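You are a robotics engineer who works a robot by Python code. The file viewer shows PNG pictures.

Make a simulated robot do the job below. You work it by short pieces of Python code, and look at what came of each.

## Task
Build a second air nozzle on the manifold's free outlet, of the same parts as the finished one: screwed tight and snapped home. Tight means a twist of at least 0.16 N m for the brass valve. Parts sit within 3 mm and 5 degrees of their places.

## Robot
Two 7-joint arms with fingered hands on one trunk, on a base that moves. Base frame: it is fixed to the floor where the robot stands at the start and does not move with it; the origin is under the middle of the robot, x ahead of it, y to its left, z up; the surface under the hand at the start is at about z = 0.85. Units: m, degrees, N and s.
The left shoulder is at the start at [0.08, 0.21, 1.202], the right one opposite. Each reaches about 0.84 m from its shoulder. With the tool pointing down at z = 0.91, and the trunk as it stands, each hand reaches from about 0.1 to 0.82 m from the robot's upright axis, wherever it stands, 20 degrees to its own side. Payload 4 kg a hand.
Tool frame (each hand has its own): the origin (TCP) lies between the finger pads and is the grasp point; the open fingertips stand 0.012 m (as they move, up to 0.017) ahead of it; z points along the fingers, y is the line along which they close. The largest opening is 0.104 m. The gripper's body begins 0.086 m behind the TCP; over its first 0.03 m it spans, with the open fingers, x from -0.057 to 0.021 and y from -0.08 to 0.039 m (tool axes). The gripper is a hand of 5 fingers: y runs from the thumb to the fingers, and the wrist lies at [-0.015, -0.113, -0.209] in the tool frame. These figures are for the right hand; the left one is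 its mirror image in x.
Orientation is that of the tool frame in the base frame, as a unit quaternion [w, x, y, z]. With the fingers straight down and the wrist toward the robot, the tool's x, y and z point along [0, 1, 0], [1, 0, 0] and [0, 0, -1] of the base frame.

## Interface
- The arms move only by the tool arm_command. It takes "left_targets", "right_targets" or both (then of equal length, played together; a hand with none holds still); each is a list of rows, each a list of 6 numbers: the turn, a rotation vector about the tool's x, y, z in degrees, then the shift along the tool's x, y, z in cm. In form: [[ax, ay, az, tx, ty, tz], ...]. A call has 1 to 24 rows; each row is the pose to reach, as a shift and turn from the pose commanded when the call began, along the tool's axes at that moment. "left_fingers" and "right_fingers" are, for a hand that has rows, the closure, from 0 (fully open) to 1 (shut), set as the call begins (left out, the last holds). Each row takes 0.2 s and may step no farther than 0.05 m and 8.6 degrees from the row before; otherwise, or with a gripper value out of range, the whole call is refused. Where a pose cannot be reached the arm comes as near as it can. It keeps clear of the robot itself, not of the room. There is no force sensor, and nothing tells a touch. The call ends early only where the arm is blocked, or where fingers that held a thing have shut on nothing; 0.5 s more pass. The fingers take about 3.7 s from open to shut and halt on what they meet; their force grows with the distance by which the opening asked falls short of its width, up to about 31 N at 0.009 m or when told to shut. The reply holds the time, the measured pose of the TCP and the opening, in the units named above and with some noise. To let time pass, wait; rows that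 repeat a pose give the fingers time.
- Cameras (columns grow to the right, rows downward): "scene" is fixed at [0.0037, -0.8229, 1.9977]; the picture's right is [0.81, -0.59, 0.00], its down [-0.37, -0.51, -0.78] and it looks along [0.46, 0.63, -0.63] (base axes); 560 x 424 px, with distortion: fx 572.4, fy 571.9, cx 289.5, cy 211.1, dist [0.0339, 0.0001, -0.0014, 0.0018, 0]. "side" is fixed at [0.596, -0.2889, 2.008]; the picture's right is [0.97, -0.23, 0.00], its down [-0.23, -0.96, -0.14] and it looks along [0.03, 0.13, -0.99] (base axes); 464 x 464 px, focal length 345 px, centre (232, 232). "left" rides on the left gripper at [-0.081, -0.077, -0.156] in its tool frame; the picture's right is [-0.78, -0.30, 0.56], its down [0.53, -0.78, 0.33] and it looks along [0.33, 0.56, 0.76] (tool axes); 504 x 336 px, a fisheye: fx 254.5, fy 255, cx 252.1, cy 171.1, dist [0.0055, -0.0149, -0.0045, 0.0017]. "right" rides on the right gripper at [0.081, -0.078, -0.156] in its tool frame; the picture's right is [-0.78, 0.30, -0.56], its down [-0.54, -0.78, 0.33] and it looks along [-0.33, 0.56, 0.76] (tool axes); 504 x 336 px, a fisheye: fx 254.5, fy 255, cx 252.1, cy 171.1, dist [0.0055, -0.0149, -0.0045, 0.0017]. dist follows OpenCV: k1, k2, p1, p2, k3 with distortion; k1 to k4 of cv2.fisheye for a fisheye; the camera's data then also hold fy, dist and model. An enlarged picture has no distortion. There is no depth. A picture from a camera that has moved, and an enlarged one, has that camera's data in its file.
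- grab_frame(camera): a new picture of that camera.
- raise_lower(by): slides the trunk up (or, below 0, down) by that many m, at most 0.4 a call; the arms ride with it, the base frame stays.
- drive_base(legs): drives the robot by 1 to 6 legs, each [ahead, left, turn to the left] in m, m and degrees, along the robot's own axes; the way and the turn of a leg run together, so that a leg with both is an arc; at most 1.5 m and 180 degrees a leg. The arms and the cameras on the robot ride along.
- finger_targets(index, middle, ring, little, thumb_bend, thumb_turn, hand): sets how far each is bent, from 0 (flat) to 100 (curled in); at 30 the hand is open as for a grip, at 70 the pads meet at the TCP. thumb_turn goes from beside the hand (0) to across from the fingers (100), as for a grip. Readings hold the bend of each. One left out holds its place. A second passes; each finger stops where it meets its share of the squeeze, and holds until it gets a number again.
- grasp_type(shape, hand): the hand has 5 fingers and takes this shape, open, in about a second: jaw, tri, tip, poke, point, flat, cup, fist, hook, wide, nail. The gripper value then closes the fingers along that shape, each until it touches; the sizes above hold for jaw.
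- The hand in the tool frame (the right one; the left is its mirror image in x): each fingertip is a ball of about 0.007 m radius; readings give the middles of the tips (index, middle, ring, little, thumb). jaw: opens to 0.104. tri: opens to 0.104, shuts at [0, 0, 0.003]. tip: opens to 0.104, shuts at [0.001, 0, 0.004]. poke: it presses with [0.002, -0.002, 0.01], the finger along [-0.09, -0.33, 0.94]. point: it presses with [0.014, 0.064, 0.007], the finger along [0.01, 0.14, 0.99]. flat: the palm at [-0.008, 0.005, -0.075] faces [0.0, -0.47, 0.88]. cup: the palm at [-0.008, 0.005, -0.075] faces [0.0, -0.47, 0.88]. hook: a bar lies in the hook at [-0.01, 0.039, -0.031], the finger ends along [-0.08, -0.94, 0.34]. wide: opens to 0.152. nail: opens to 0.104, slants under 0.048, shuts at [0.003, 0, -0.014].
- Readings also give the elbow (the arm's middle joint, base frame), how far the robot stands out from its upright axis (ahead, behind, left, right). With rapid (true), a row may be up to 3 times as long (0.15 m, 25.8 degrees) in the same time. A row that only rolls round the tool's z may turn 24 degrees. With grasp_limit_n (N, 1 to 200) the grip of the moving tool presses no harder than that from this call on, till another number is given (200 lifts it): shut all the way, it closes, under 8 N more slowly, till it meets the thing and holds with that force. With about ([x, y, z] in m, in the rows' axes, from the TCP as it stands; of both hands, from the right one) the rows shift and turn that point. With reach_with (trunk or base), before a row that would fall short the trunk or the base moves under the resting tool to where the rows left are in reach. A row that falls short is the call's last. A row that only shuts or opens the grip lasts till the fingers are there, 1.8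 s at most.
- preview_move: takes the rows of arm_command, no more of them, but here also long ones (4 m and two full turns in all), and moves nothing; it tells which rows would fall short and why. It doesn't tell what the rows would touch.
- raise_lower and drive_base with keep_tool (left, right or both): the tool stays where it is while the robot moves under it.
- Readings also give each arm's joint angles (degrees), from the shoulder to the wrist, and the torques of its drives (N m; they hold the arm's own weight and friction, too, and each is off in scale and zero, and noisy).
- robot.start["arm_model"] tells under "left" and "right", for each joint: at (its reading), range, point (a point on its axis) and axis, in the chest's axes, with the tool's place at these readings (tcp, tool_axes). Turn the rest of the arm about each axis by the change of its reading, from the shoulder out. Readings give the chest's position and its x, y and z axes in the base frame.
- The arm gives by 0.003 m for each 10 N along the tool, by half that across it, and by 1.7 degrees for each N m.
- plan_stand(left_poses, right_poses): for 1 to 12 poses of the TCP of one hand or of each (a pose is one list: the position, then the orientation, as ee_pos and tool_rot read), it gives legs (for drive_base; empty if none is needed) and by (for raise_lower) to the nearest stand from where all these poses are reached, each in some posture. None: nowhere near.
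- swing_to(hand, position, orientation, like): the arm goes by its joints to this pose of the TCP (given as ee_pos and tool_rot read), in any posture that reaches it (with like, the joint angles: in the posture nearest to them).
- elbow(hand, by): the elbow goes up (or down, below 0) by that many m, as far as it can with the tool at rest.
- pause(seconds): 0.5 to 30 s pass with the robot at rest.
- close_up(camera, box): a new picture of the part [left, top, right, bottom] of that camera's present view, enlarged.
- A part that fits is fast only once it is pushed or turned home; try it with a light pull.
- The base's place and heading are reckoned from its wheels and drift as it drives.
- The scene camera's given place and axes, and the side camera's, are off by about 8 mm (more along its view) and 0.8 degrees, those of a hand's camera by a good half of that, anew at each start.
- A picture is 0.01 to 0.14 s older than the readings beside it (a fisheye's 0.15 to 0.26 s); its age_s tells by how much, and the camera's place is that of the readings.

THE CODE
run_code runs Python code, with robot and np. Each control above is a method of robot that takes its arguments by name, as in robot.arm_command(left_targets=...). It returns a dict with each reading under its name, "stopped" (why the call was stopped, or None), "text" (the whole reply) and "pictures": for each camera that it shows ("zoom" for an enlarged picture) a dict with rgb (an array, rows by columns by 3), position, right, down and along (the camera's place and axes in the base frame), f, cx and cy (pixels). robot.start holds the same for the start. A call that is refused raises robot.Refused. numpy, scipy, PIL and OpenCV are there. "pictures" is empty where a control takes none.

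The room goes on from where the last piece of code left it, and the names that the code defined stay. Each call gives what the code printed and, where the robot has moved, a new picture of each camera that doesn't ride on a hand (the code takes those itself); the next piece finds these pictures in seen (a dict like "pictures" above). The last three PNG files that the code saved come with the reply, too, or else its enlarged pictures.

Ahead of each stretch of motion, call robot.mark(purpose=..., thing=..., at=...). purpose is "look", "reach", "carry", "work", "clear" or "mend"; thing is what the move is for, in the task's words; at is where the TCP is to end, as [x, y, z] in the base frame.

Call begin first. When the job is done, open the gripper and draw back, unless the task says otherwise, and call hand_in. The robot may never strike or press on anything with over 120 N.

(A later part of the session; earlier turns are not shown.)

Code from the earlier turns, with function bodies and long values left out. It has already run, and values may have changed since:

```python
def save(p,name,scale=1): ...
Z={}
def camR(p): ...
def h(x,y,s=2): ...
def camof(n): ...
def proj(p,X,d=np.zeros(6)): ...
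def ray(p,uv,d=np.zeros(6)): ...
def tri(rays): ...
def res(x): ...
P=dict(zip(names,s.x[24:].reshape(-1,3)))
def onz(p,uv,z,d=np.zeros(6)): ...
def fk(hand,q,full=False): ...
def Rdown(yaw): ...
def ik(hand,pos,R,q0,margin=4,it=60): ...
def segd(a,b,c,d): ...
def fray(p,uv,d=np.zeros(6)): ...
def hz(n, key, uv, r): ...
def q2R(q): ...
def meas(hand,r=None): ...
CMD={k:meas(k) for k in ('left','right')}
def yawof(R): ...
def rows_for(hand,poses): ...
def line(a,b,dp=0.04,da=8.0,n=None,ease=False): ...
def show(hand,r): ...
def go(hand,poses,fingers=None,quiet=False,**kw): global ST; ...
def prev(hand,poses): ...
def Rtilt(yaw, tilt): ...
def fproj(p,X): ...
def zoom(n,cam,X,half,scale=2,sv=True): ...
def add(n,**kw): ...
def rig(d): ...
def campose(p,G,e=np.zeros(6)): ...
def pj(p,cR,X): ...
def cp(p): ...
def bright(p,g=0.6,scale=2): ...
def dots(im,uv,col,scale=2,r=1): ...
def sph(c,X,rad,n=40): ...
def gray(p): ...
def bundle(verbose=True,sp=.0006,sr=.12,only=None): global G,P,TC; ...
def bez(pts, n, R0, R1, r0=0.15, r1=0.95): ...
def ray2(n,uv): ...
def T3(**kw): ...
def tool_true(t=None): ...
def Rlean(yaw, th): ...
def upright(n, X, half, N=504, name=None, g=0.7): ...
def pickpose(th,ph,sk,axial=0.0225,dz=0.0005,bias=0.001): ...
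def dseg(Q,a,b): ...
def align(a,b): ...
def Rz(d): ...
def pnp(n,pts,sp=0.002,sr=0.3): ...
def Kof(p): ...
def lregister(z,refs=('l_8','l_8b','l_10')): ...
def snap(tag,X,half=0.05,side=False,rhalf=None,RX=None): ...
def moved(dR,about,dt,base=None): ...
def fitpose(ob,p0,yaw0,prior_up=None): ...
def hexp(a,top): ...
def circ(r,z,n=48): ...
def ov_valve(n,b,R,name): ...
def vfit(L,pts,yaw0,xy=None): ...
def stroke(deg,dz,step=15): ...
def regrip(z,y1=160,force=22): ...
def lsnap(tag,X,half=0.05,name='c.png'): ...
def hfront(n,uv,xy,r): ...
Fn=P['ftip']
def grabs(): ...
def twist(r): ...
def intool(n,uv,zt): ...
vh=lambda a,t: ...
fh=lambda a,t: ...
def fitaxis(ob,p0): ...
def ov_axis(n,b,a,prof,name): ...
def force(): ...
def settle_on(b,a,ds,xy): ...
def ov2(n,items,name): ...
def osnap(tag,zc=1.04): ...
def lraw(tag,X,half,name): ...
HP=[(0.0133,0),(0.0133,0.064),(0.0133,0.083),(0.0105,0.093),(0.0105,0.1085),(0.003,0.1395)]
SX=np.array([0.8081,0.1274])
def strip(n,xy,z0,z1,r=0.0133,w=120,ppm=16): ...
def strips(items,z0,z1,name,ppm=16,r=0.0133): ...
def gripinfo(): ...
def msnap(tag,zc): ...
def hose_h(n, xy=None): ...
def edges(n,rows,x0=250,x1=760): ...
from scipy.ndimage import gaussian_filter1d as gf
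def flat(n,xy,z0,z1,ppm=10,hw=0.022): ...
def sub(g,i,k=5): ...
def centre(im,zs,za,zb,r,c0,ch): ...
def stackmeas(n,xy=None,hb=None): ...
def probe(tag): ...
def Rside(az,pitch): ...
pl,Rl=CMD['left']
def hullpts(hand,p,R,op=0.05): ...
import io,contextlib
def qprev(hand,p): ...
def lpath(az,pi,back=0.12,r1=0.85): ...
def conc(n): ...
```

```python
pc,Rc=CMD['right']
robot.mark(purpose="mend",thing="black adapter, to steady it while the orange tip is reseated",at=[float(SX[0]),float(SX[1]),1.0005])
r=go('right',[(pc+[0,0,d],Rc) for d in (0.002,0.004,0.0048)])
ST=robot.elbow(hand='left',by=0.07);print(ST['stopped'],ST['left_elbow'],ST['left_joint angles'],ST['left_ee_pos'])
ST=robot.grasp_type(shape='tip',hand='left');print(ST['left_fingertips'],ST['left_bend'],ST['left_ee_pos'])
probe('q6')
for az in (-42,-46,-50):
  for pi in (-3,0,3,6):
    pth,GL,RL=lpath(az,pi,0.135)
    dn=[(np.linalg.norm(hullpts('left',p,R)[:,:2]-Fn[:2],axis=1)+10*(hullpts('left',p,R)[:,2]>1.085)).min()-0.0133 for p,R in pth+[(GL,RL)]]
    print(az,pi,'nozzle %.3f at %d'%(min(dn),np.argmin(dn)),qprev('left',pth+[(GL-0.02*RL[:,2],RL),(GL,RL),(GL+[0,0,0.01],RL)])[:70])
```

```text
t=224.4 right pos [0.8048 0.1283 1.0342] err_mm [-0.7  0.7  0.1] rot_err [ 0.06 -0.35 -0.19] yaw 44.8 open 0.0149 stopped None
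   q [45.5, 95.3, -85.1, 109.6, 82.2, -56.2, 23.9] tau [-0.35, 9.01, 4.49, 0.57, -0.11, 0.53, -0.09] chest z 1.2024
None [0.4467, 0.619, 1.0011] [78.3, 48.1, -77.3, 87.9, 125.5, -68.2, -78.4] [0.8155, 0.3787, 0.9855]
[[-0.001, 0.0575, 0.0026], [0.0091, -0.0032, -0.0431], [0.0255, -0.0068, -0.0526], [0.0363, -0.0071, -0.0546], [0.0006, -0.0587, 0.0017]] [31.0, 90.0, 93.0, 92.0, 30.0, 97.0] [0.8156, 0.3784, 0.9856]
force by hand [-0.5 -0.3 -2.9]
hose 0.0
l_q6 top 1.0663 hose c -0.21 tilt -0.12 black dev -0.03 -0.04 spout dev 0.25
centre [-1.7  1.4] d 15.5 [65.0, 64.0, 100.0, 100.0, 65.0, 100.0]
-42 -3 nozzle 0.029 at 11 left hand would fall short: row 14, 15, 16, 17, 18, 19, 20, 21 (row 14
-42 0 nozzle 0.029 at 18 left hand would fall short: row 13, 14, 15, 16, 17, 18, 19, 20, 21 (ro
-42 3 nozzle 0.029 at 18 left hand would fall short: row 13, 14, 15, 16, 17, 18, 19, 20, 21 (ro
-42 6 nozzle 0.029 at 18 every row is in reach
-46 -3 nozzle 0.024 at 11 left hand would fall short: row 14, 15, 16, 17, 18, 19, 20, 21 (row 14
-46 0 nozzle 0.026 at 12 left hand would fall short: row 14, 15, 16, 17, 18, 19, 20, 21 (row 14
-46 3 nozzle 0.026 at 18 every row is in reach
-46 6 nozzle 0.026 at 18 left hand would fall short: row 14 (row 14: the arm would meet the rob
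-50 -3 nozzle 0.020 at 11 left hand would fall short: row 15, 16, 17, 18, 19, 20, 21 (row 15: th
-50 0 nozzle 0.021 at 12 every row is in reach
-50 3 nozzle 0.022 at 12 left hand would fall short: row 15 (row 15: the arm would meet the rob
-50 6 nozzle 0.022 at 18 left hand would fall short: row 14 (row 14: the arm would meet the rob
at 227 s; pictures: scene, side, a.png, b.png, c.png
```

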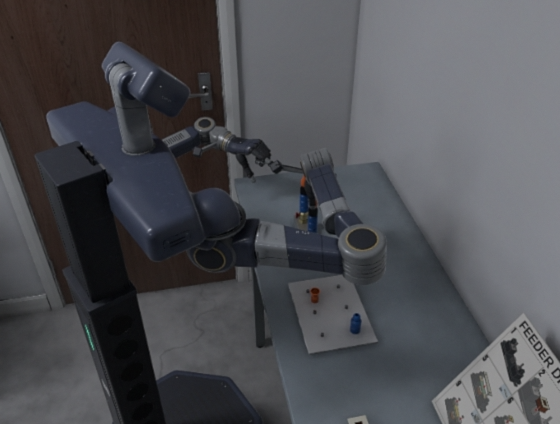

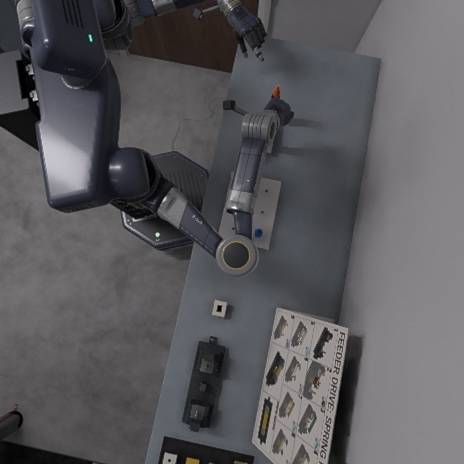

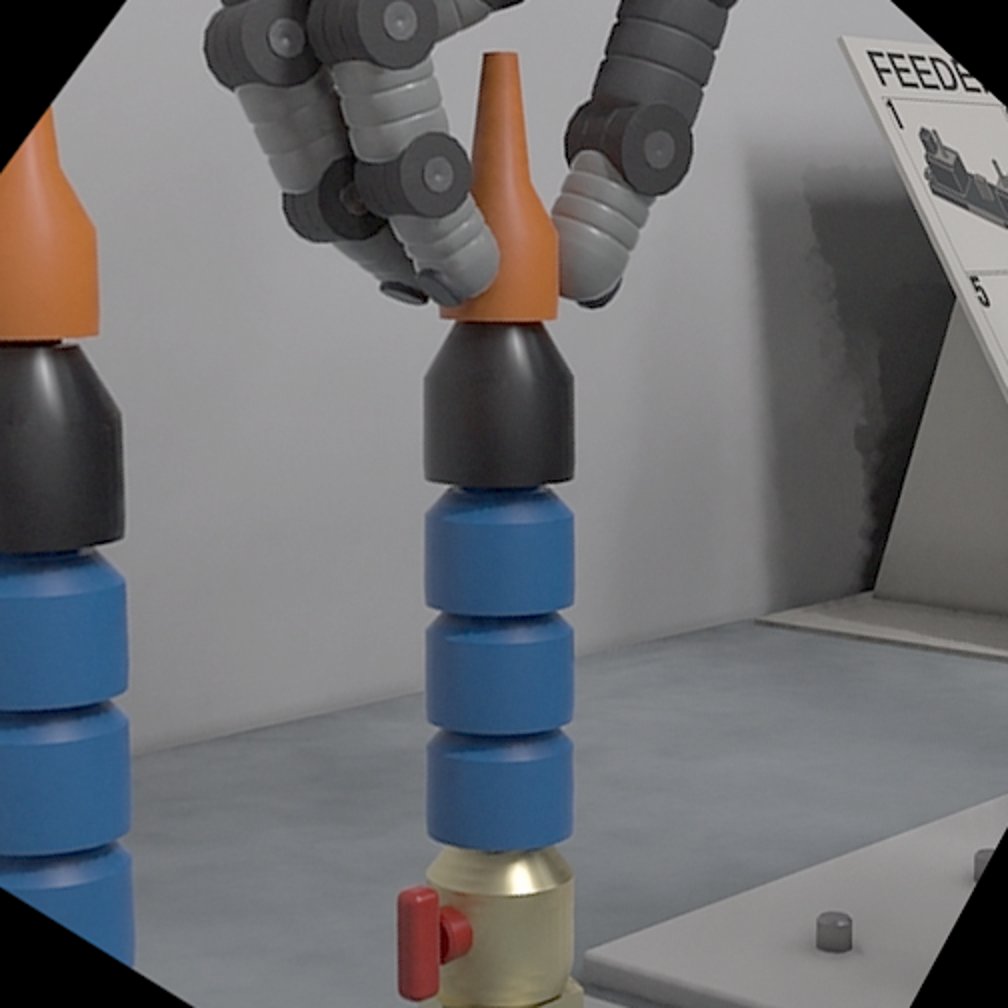

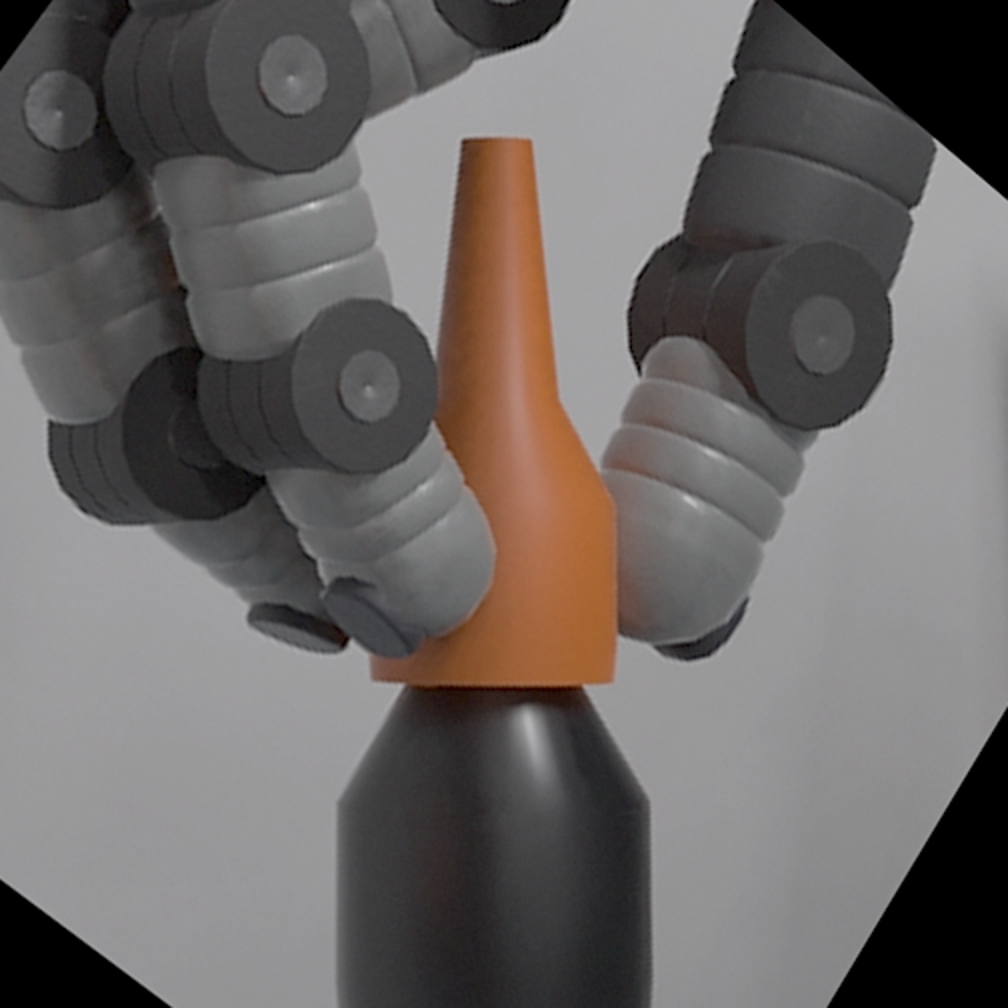

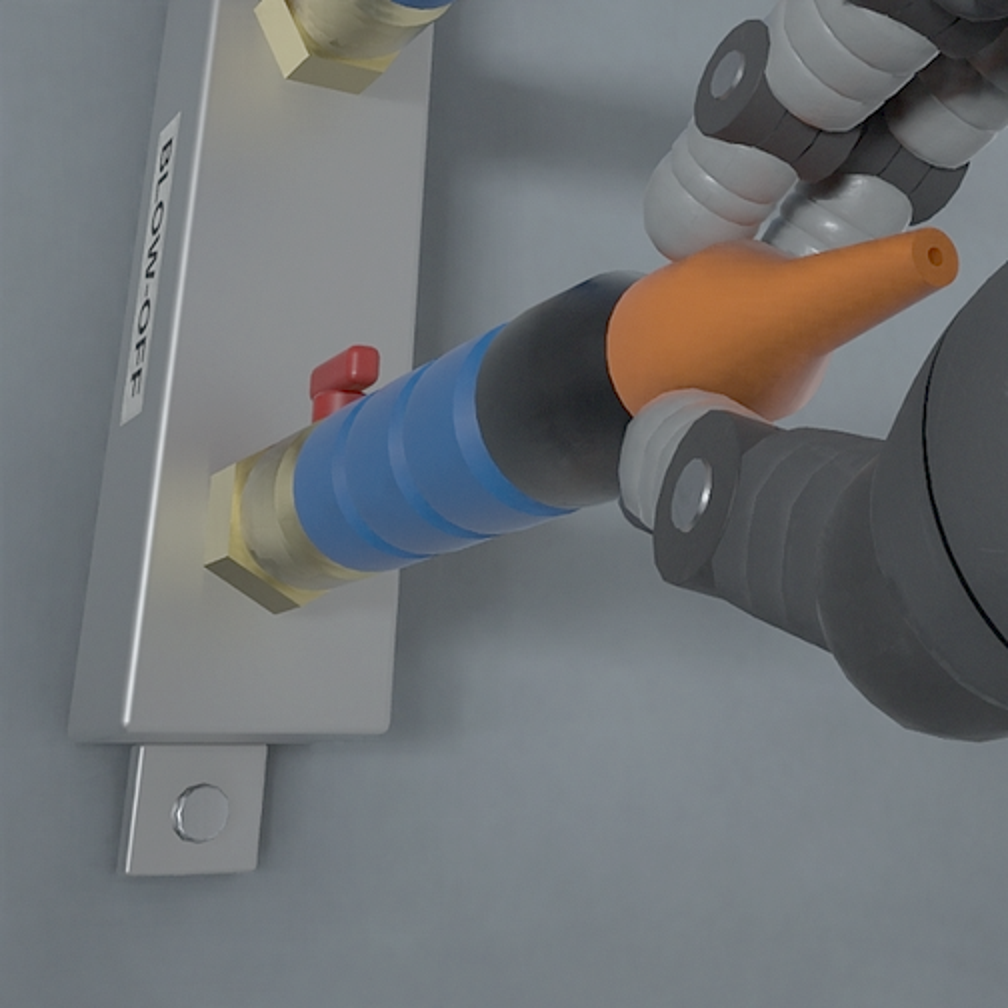

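```python
pth,GL,RL=lpath(-42,6,0.135)
dn=[(np.linalg.norm(hullpts('left',p,R,max(0.052,0.104-0.028*0.2*(i-1)))[:,:2]-Fn[:2],axis=1)).min()-0.0133 for i,(p,R) in enumerate(pth)]
print(np.round(dn,3),min(hullpts('left',p,R,0.1)[:,2].min() for p,R in pth))
assert min(dn)>0.022
LPATH=pth
robot.mark(purpose="mend",thing="black adapter, to steady it while the orange tip is reseated",at=[float(v) for v in GL])
r=go('left',pth+[pth[-1]],fingers=0.5);print(ST['left_elbow'],ST['left_fingertips']);force()
z=zoom('l_s1','left',np.r_[SX,0.99],0.09,sv=False);upright('l_s1',np.r_[SX,0.99],0.085,name='a.png',g=0.6)
z=zoom('r_s1','right',np.r_[SX+[-0.01,0.01],0.99],0.085,sv=False);bright(z).save('b.png')
```

```text
[0.088 0.089 0.089 0.086 0.081 0.074 0.067 0.06  0.053 0.045 0.038 0.033 0.032 0.034 0.039 0.04  0.04  0.039] 0.9136567840811285
t=233.8 left pos [0.7811 0.1513 1.0043] err_mm [-1.1  0.6  0.1] rot_err [-0.06 -0.08  0.36] yaw 48.4 open 0.0497 stopped None
   q [-13.3, -8.6, -39.2, 113.4, 105.4, 50.0, -29.8] tau [-0.76, 1.67, 0.52, 7.14, -0.86, -0.41, -0.2] chest z 1.2024
[0.3658, 0.4236, 0.9047] [[-0.0002, 0.0328, 0.0048], [0.0088, -0.0045, -0.0462], [0.0254, -0.0067, -0.0544], [0.0365, -0.0088, -0.0616], [-0.0007, -0.0337, 0.003]]
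force by hand [-1.2 -1.9 -1.5]
l_s1 [166, 130, 368, 332] 508.4 209.2 92.1 [0.6207 0.1911 1.1011]
r_s1 [115, 126, 307, 318] 536.6 370.8 106.7 [0.6917 0.1261 1.1886]
at 234 s; pictures: scene, side, a.png, b.png
```

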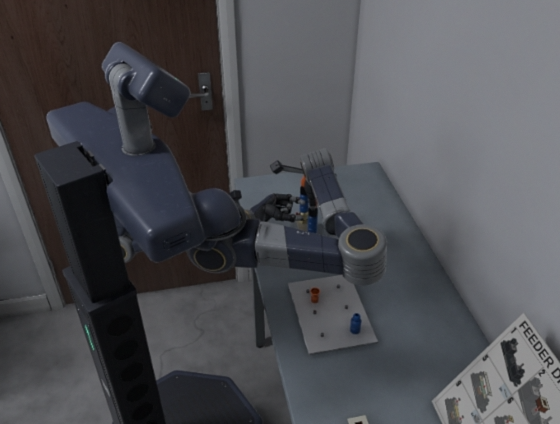

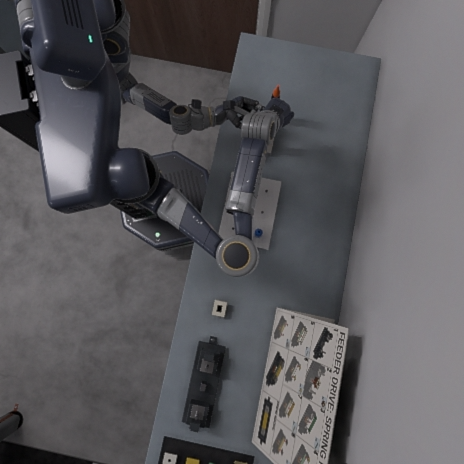

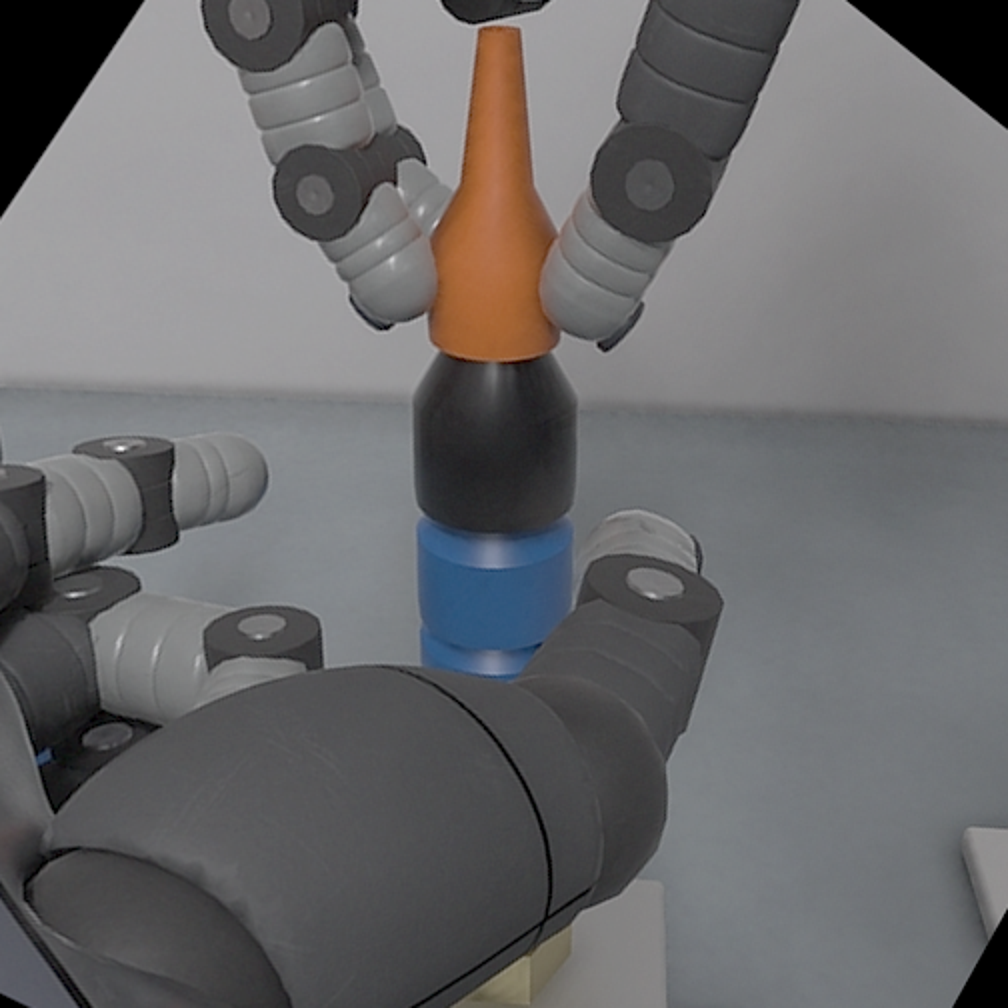

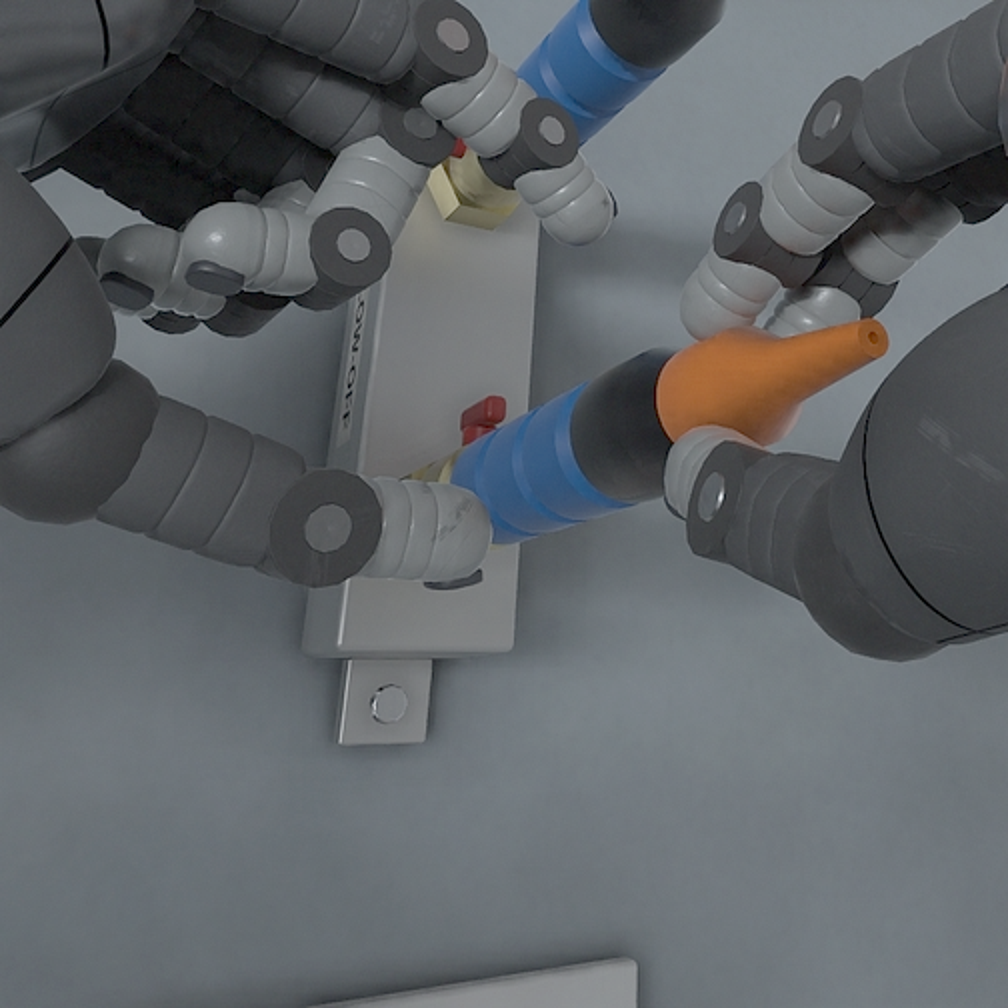

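```python
TOP=np.r_[SX+[-0.0002,-0.0002],1.0664]
pnp('r_s1',[(fh(0,0),(426,183)),(fh(60,0),(445,222)),(fh(60,1),(461,205)),(fh(120,0),(494,230)),(fh(120,1),(511,215)),(P['bolt'],(390,704)),(TOP,(873,338))])
pnp('l_s1',[(TOP,None)]) if False else None
z=Z['l_s1u'];cR=cp(z);print('top proj',pj(z,cR,TOP[None])[0]*2)
ov2('l_s1u',[(np.r_[SX,0.9271],np.array([0,0,1.]),HP,'lime')],'a.png')
for nm,a,b in (('index tip',(228,474),(579,212)),('thumb tip',(640,568),(443,530)),('index pin',(123,446),(551,127)),('thumb pin',(655,584),(327,527)),('top',(499,31),(873,338))):
    print(nm,T3(l_s1u=a,r_s1=b))
p,R=CMD['left'];print((p+np.array(ST['left_fingertips'])@R.T)[[0,4]])
```

```text
pnp [-1.01 -2.25  1.82] [ 0.08 -0.    0.15] rms 1.27
top proj [504.7988  27.6899]
index tip (array([0.8069, 0.1725, 1.0037]), [0.1, 0.1])
thumb tip (array([0.7612, 0.1239, 1.0037]), [0.1, 0.1])
index pin (array([0.8012, 0.1874, 1.0135]), [0.2, 0.2])
thumb pin (array([0.7414, 0.1308, 1.0141]), [0.4, 0.4])
top (array([0.8088, 0.1275, 1.0658]), [0.3, 0.3])
[[0.8077 0.1719 1.0039]
 [0.762  0.1236 1.0045]]
at 234 s; pictures: a.png
```

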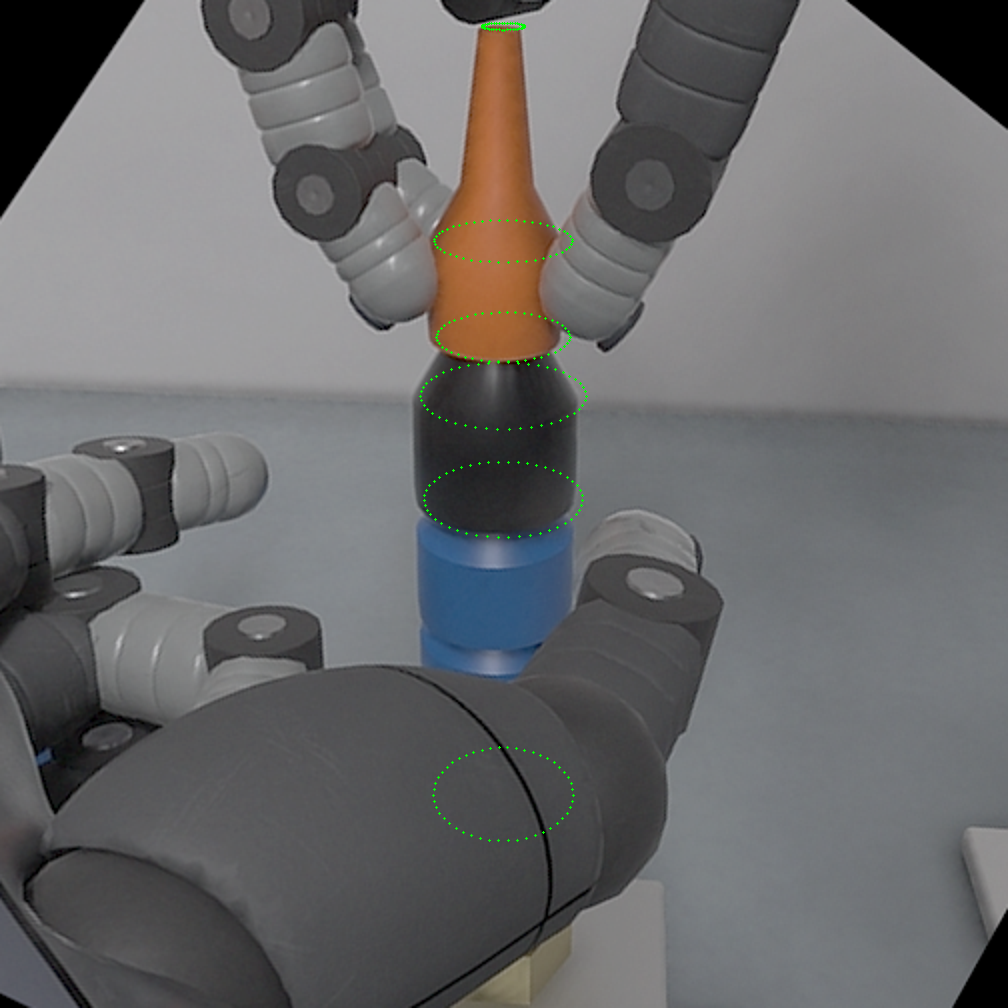

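```python
p,R=CMD['left'];D=np.array([0.0246,-0.0203,0.0002]);LPRE=(p.copy(),R.copy())
ps=[(p+D*u,R) for u in (0.12,0.4,0.72,0.93,1,1)]
print(qprev('left',ps))
r=go('left',ps,fingers=0.66);force()
def bsnap(tag,zc=1.02,half=0.055):
    with contextlib.redirect_stdout(io.StringIO()):
        z=zoom('l_'+tag,'left',np.r_[SX,zc],half*1.1,sv=False);upright('l_'+tag,np.r_[SX,zc],half,name='a.png',g=0.6)
        z=zoom('r_'+tag,'right',np.r_[SX,1.0],0.06,sv=False);bright(z).save('b.png')
bsnap('s2')
```

```text
every row is in reach
t=235.3 left pos [0.8058 0.1329 1.0056] err_mm [-1.   2.5  1.2] rot_err [-0.06 -0.08  0.36] yaw 48.4 open 0.0374 stopped None
   q [-13.7, -0.1, -40.8, 107.9, 109.6, 54.0, -29.6] tau [-1.03, 3.25, 0.7, 7.0, -0.94, -0.3, -0.2] chest z 1.2024
force by hand [-0.8 -1.8 -2.3]
at 235 s; pictures: scene, side, a.png, b.png
```

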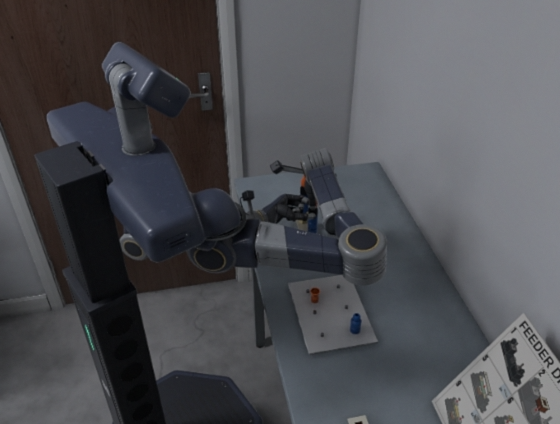

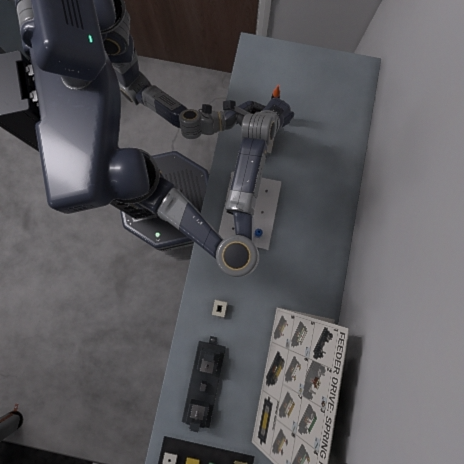

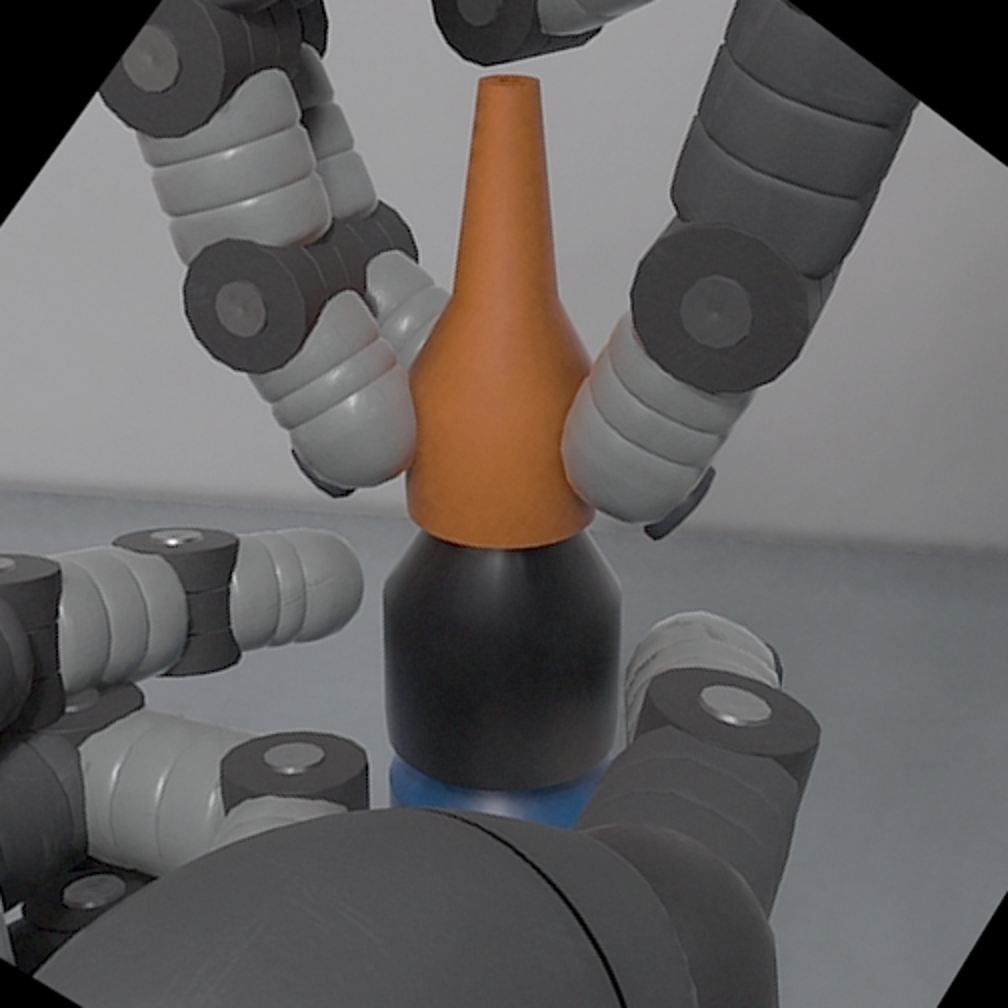

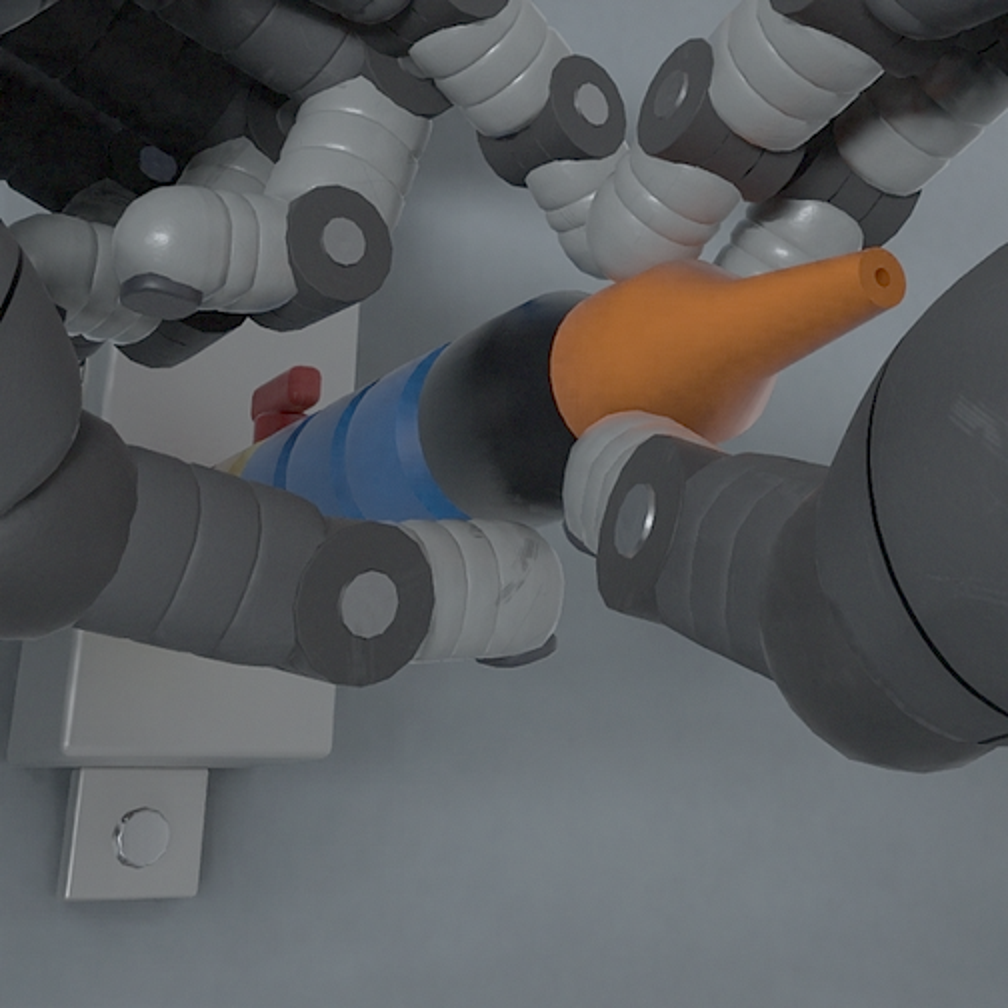

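```python
print(T3(l_s2u=(177,537),r_s2=(592,104)),T3(l_s2u=(736,705),r_s2=(369,604)),T3(l_s2u=(703,680),r_s2=(495,590)),T3(l_s2u=(508,80),r_s2=(882,277)))
p,R=CMD['left']
r=go('left',[(p,R)]*4,fingers=1.0,grasp_limit_n=14);force();print(ST['left_fingertips'])
bsnap('s3')
```

```text
(array([0.8209, 0.1632, 1.0149]), [1.3, 1.3]) (array([0.7696, 0.1169, 1.016 ]), [1.2, 1.2]) (array([0.7889, 0.1121, 1.0068]), [1.2, 1.2]) (array([0.8067, 0.1285, 1.0663]), [1.2, 1.2])
t=238.0 left pos [0.8077 0.1316 1.0056] err_mm [0.9 1.2 1.2] rot_err [-0.06 -0.08  0.36] yaw 48.4 open 0.0203 stopped None
   q [-13.7, -0.2, -40.8, 108.0, 109.6, 53.9, -29.6] tau [-1.83, 4.43, -0.22, 7.05, -0.92, -0.7, -0.15] chest z 1.2024
force by hand [-0.2 -1.4 -2.2]
[[-0.0002, 0.0141, 0.0045], [0.0084, -0.0029, -0.0569], [0.0252, -0.0061, -0.0641], [0.037, -0.0057, -0.0703], [0.0001, -0.021, 0.0038]]
at 238 s; pictures: scene, side, a.png, b.png
```

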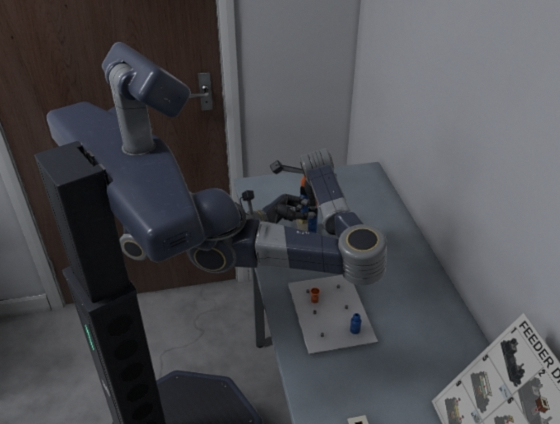

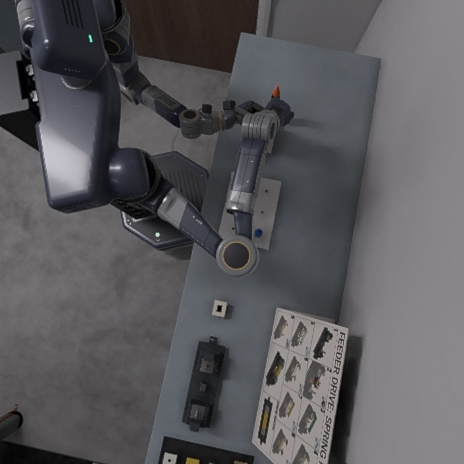

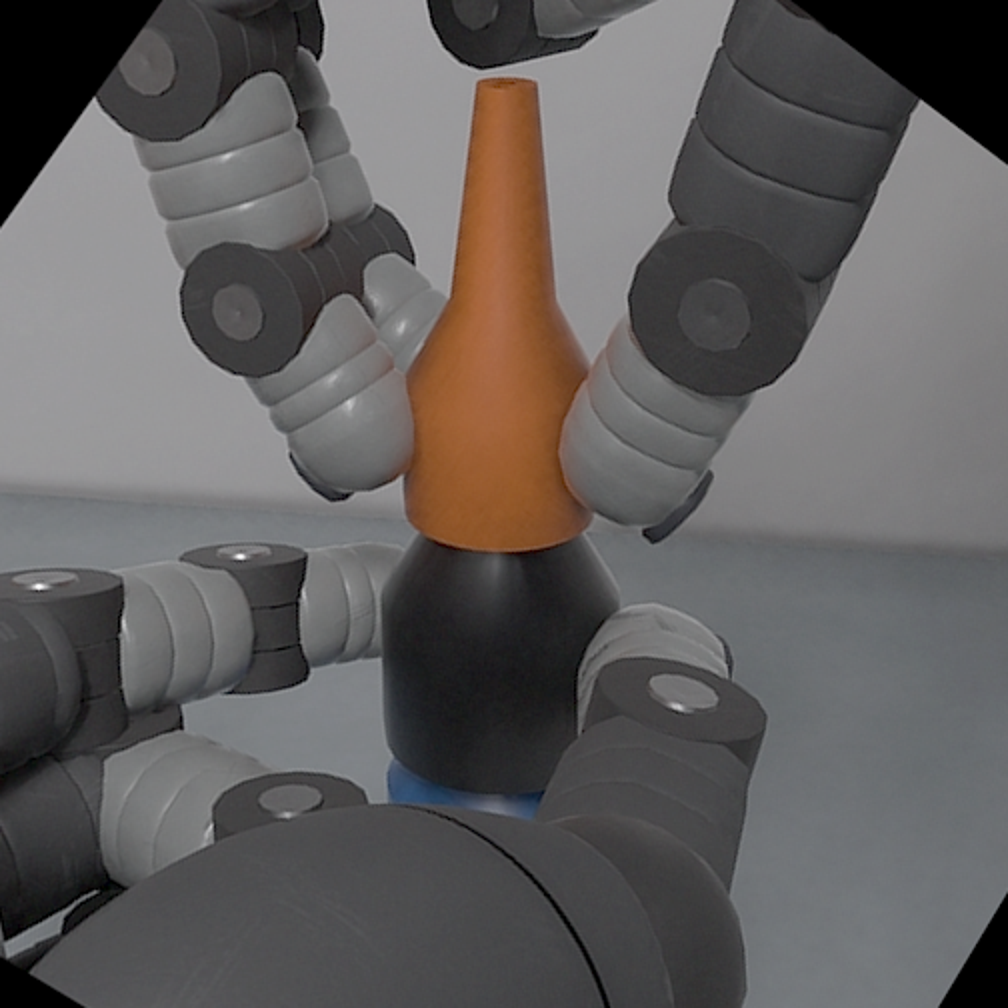

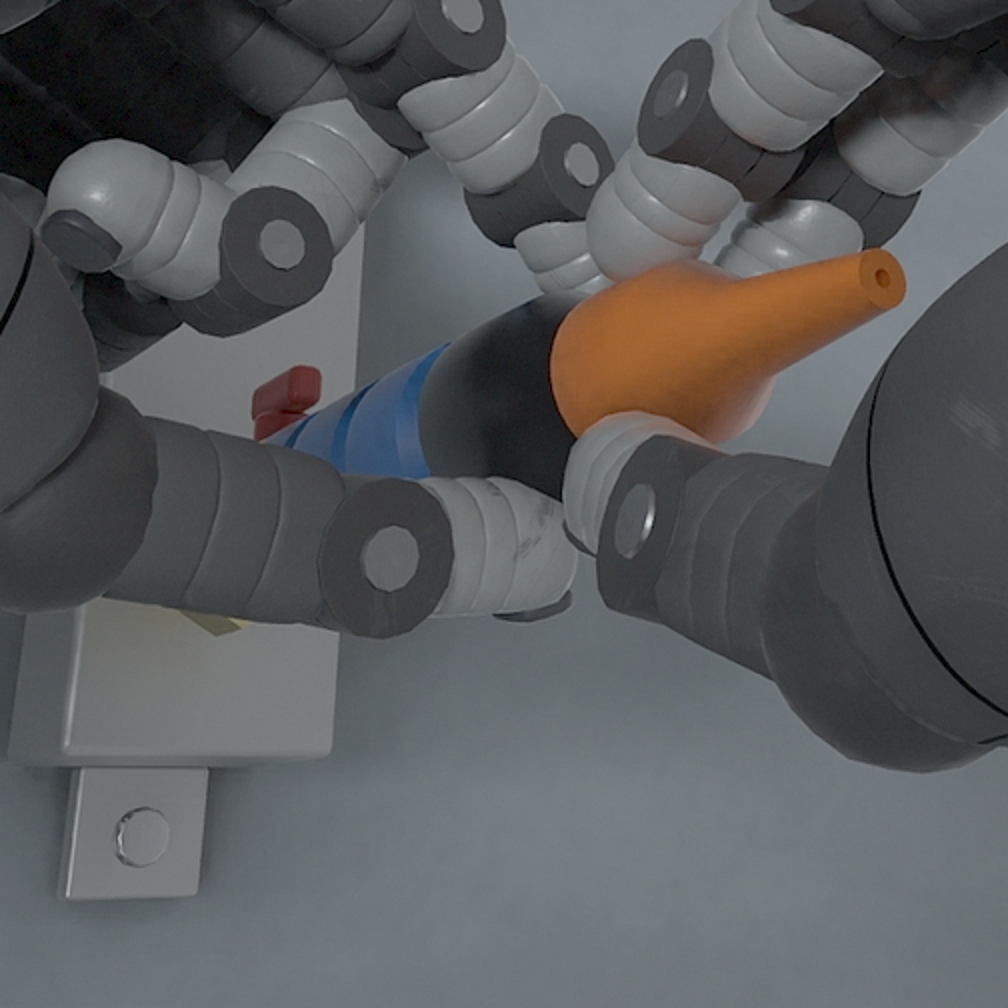

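```python
def go2(lp,rp,**kw):
    global ST
    r=robot.arm_command(left_targets=rows_for('left',lp),right_targets=rows_for('right',rp),**kw);ST=r
    CMD['left']=(np.array(lp[-1][0],float),lp[-1][1]);CMD['right']=(np.array(rp[-1][0],float),rp[-1][1])
    show('left',r);show('right',r)
    if r['stopped']: print(r['text'])
    return r
TAUL=np.array([-1.03,3.25,0.7,7.0,-0.94,-0.3,-0.2])
def lforce():
    p_,Rt_,pts,axs=fk('left',ST['left_joint angles'],True);Jv=np.cross(axs,p_-pts);w=1/np.array([.4,.5,.5,.5,.15,.15,.05])
    F=np.linalg.lstsq(Jv*w[:,None],(np.array(ST['left_joint torques'])-TAUL)*w,rcond=None)[0];print('force by left',F.round(1));return F
lforce()
pc,Rc=CMD['right'];p,R=CMD['left'];RB=pc.copy();LB=p.copy()
robot.mark(purpose="work",thing="pointed orange tip",at=[float(v) for v in pc+[0,0,0.012]])
r=go('right',[(pc+[0,0,0.0005],Rc)],grasp_limit_n=12,quiet=True)
us=(0.3,0.65,1,1,1)
r=go2([(p-[0,0,0.003*u],R) for u in us],[(pc+[0,0,0.0005+0.005*u],Rc) for u in us]);force();lforce();gripinfo()
bsnap('s4')
```

```text
force by left [ 0.7 -2.1  1.1]
t=239.9 left pos [0.8061 0.1306 1.0049] err_mm [-0.7  0.2  3.5] rot_err [-0.18 -0.38  0.2 ] yaw 48.2 open 0.0211 stopped None
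   q [-13.7, -0.6, -40.8, 107.5, 108.6, 53.4, -28.5] tau [-1.2, 1.39, 0.51, 4.99, -0.24, 0.09, -0.35] chest z 1.2027
t=239.9 right pos [0.8064 0.1249 1.0368] err_mm [ 0.9 -2.7 -2.8] rot_err [-0.05 -0.31 -0.04] yaw 45.0 open 0.0159 stopped None
   q [45.5, 95.6, -85.1, 109.4, 82.6, -56.2, 23.6] tau [-0.9, 9.44, 7.63, -0.42, -0.47, 1.64, -0.04] chest z 1.2027
force by hand [0.  0.1 4.9]
force by left [-0.2 -0.3 -4.3]
centre [0.1 1.7] d 15.3 [66.0, 65.0, 100.0, 100.0, 64.0, 100.0]
at 240 s; pictures: scene, side, a.png, b.png
```

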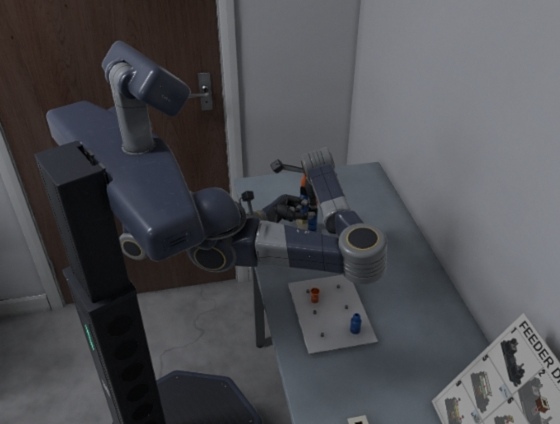

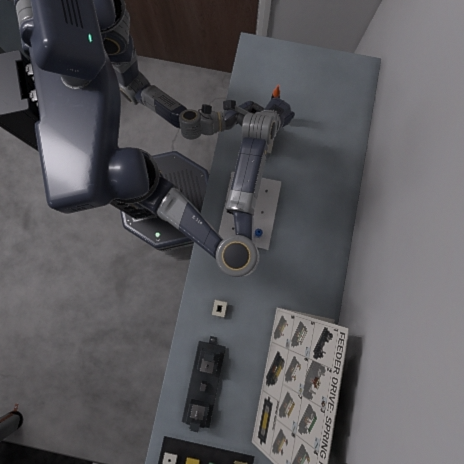

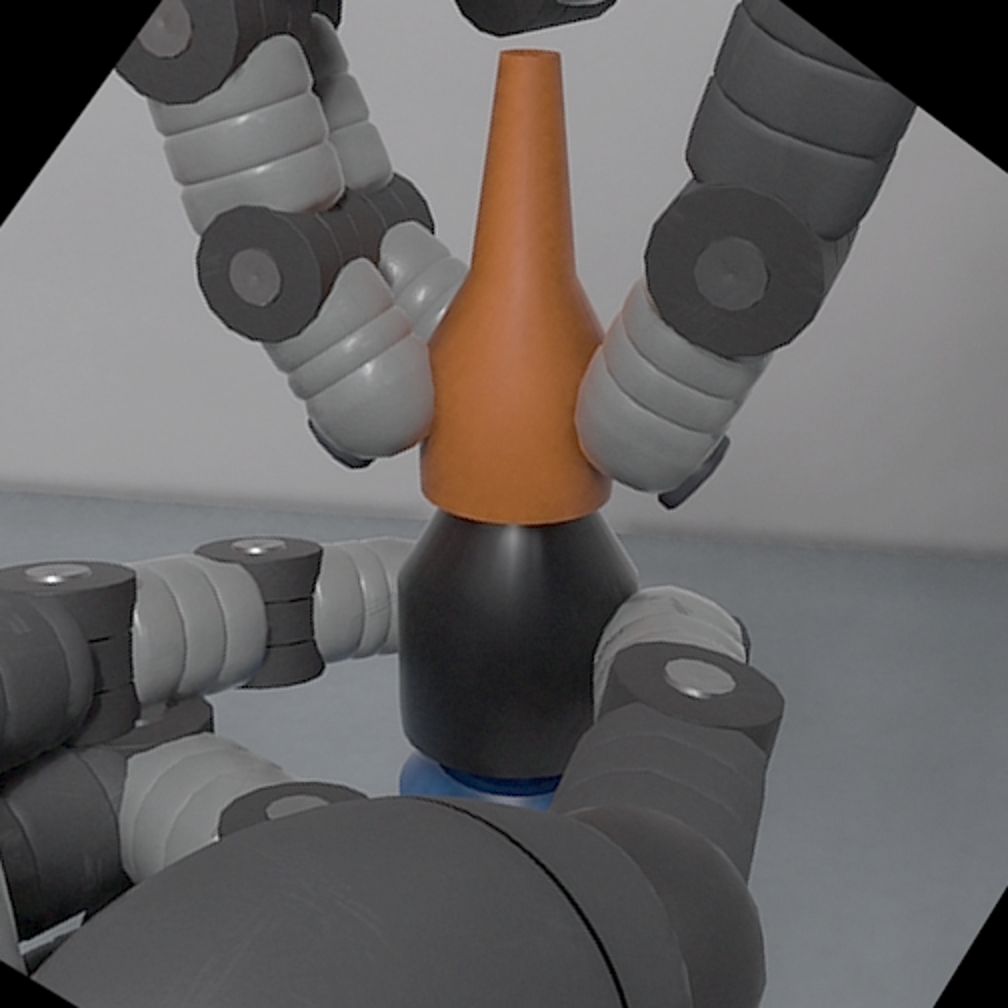

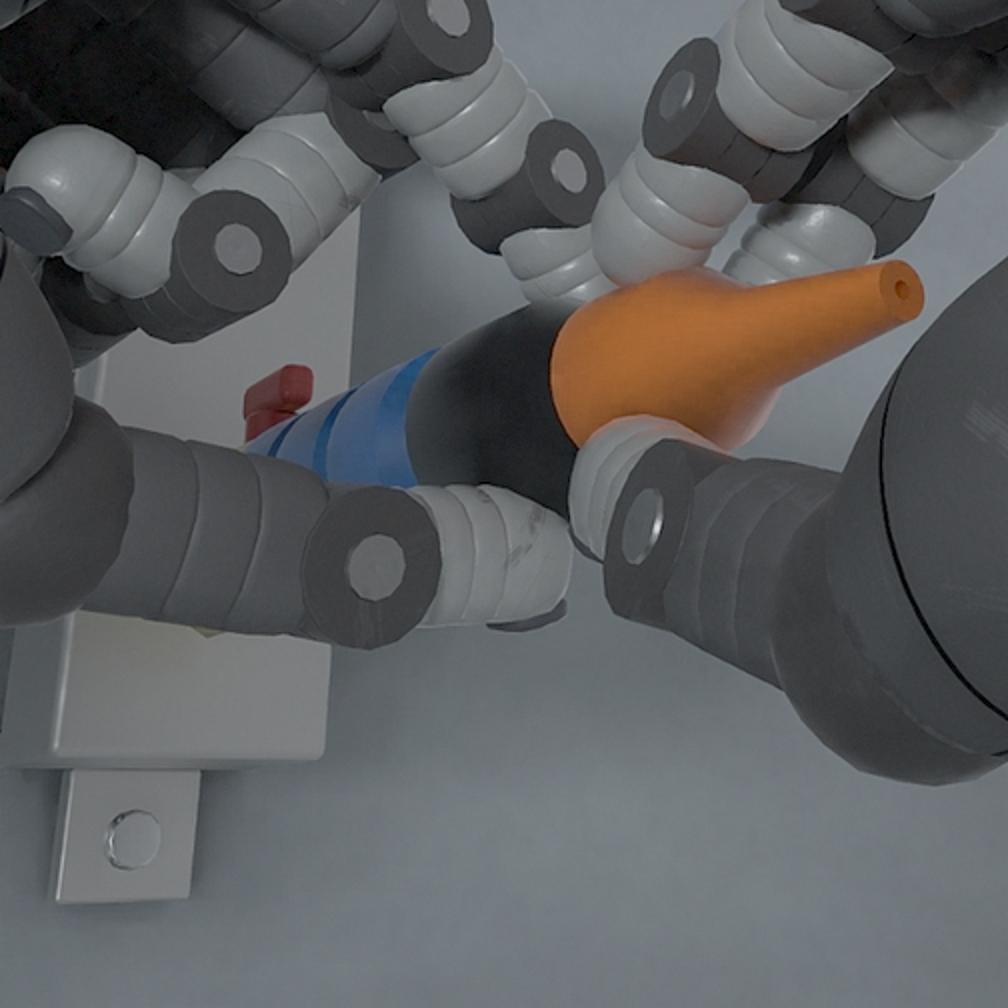

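```python
pc,Rc=CMD['right'];p,R=CMD['left']
us=(0.3,0.65,1,1,1)
r=go2([(p-[0,0,0.002*u],R) for u in us],[(pc+[0,0,0.0025*u],Rc) for u in us]);force();lforce();gripinfo()
bsnap('s5')
```

```text
t=241.0 left pos [0.8062 0.1299 1.0042] err_mm [-0.6 -0.5  4.8] rot_err [-0.14 -0.48  0.09] yaw 48.1 open 0.0211 stopped None
   q [-13.6, -0.7, -40.7, 107.4, 108.3, 53.0, -28.1] tau [-1.16, 0.05, 0.53, 3.23, 0.25, 0.46, -0.46] chest z 1.2027
t=241.0 right pos [0.8058 0.1239 1.0386] err_mm [ 0.3 -3.7 -3.5] rot_err [-0.05 -0.31 -0.04] yaw 45.0 open 0.0158 stopped None
   q [45.3, 95.7, -84.9, 109.3, 82.8, -56.4, 23.7] tau [-0.83, 10.11, 8.87, -0.58, -0.47, 2.04, -0.02] chest z 1.2027
force by hand [-0.3 -0.1  8.6]
force by left [ 0.2 -0.3 -7.8]
centre [0.1 1.7] d 15.3 [66.0, 65.0, 100.0, 100.0, 64.0, 100.0]
at 241 s; pictures: scene, side, a.png, b.png
```

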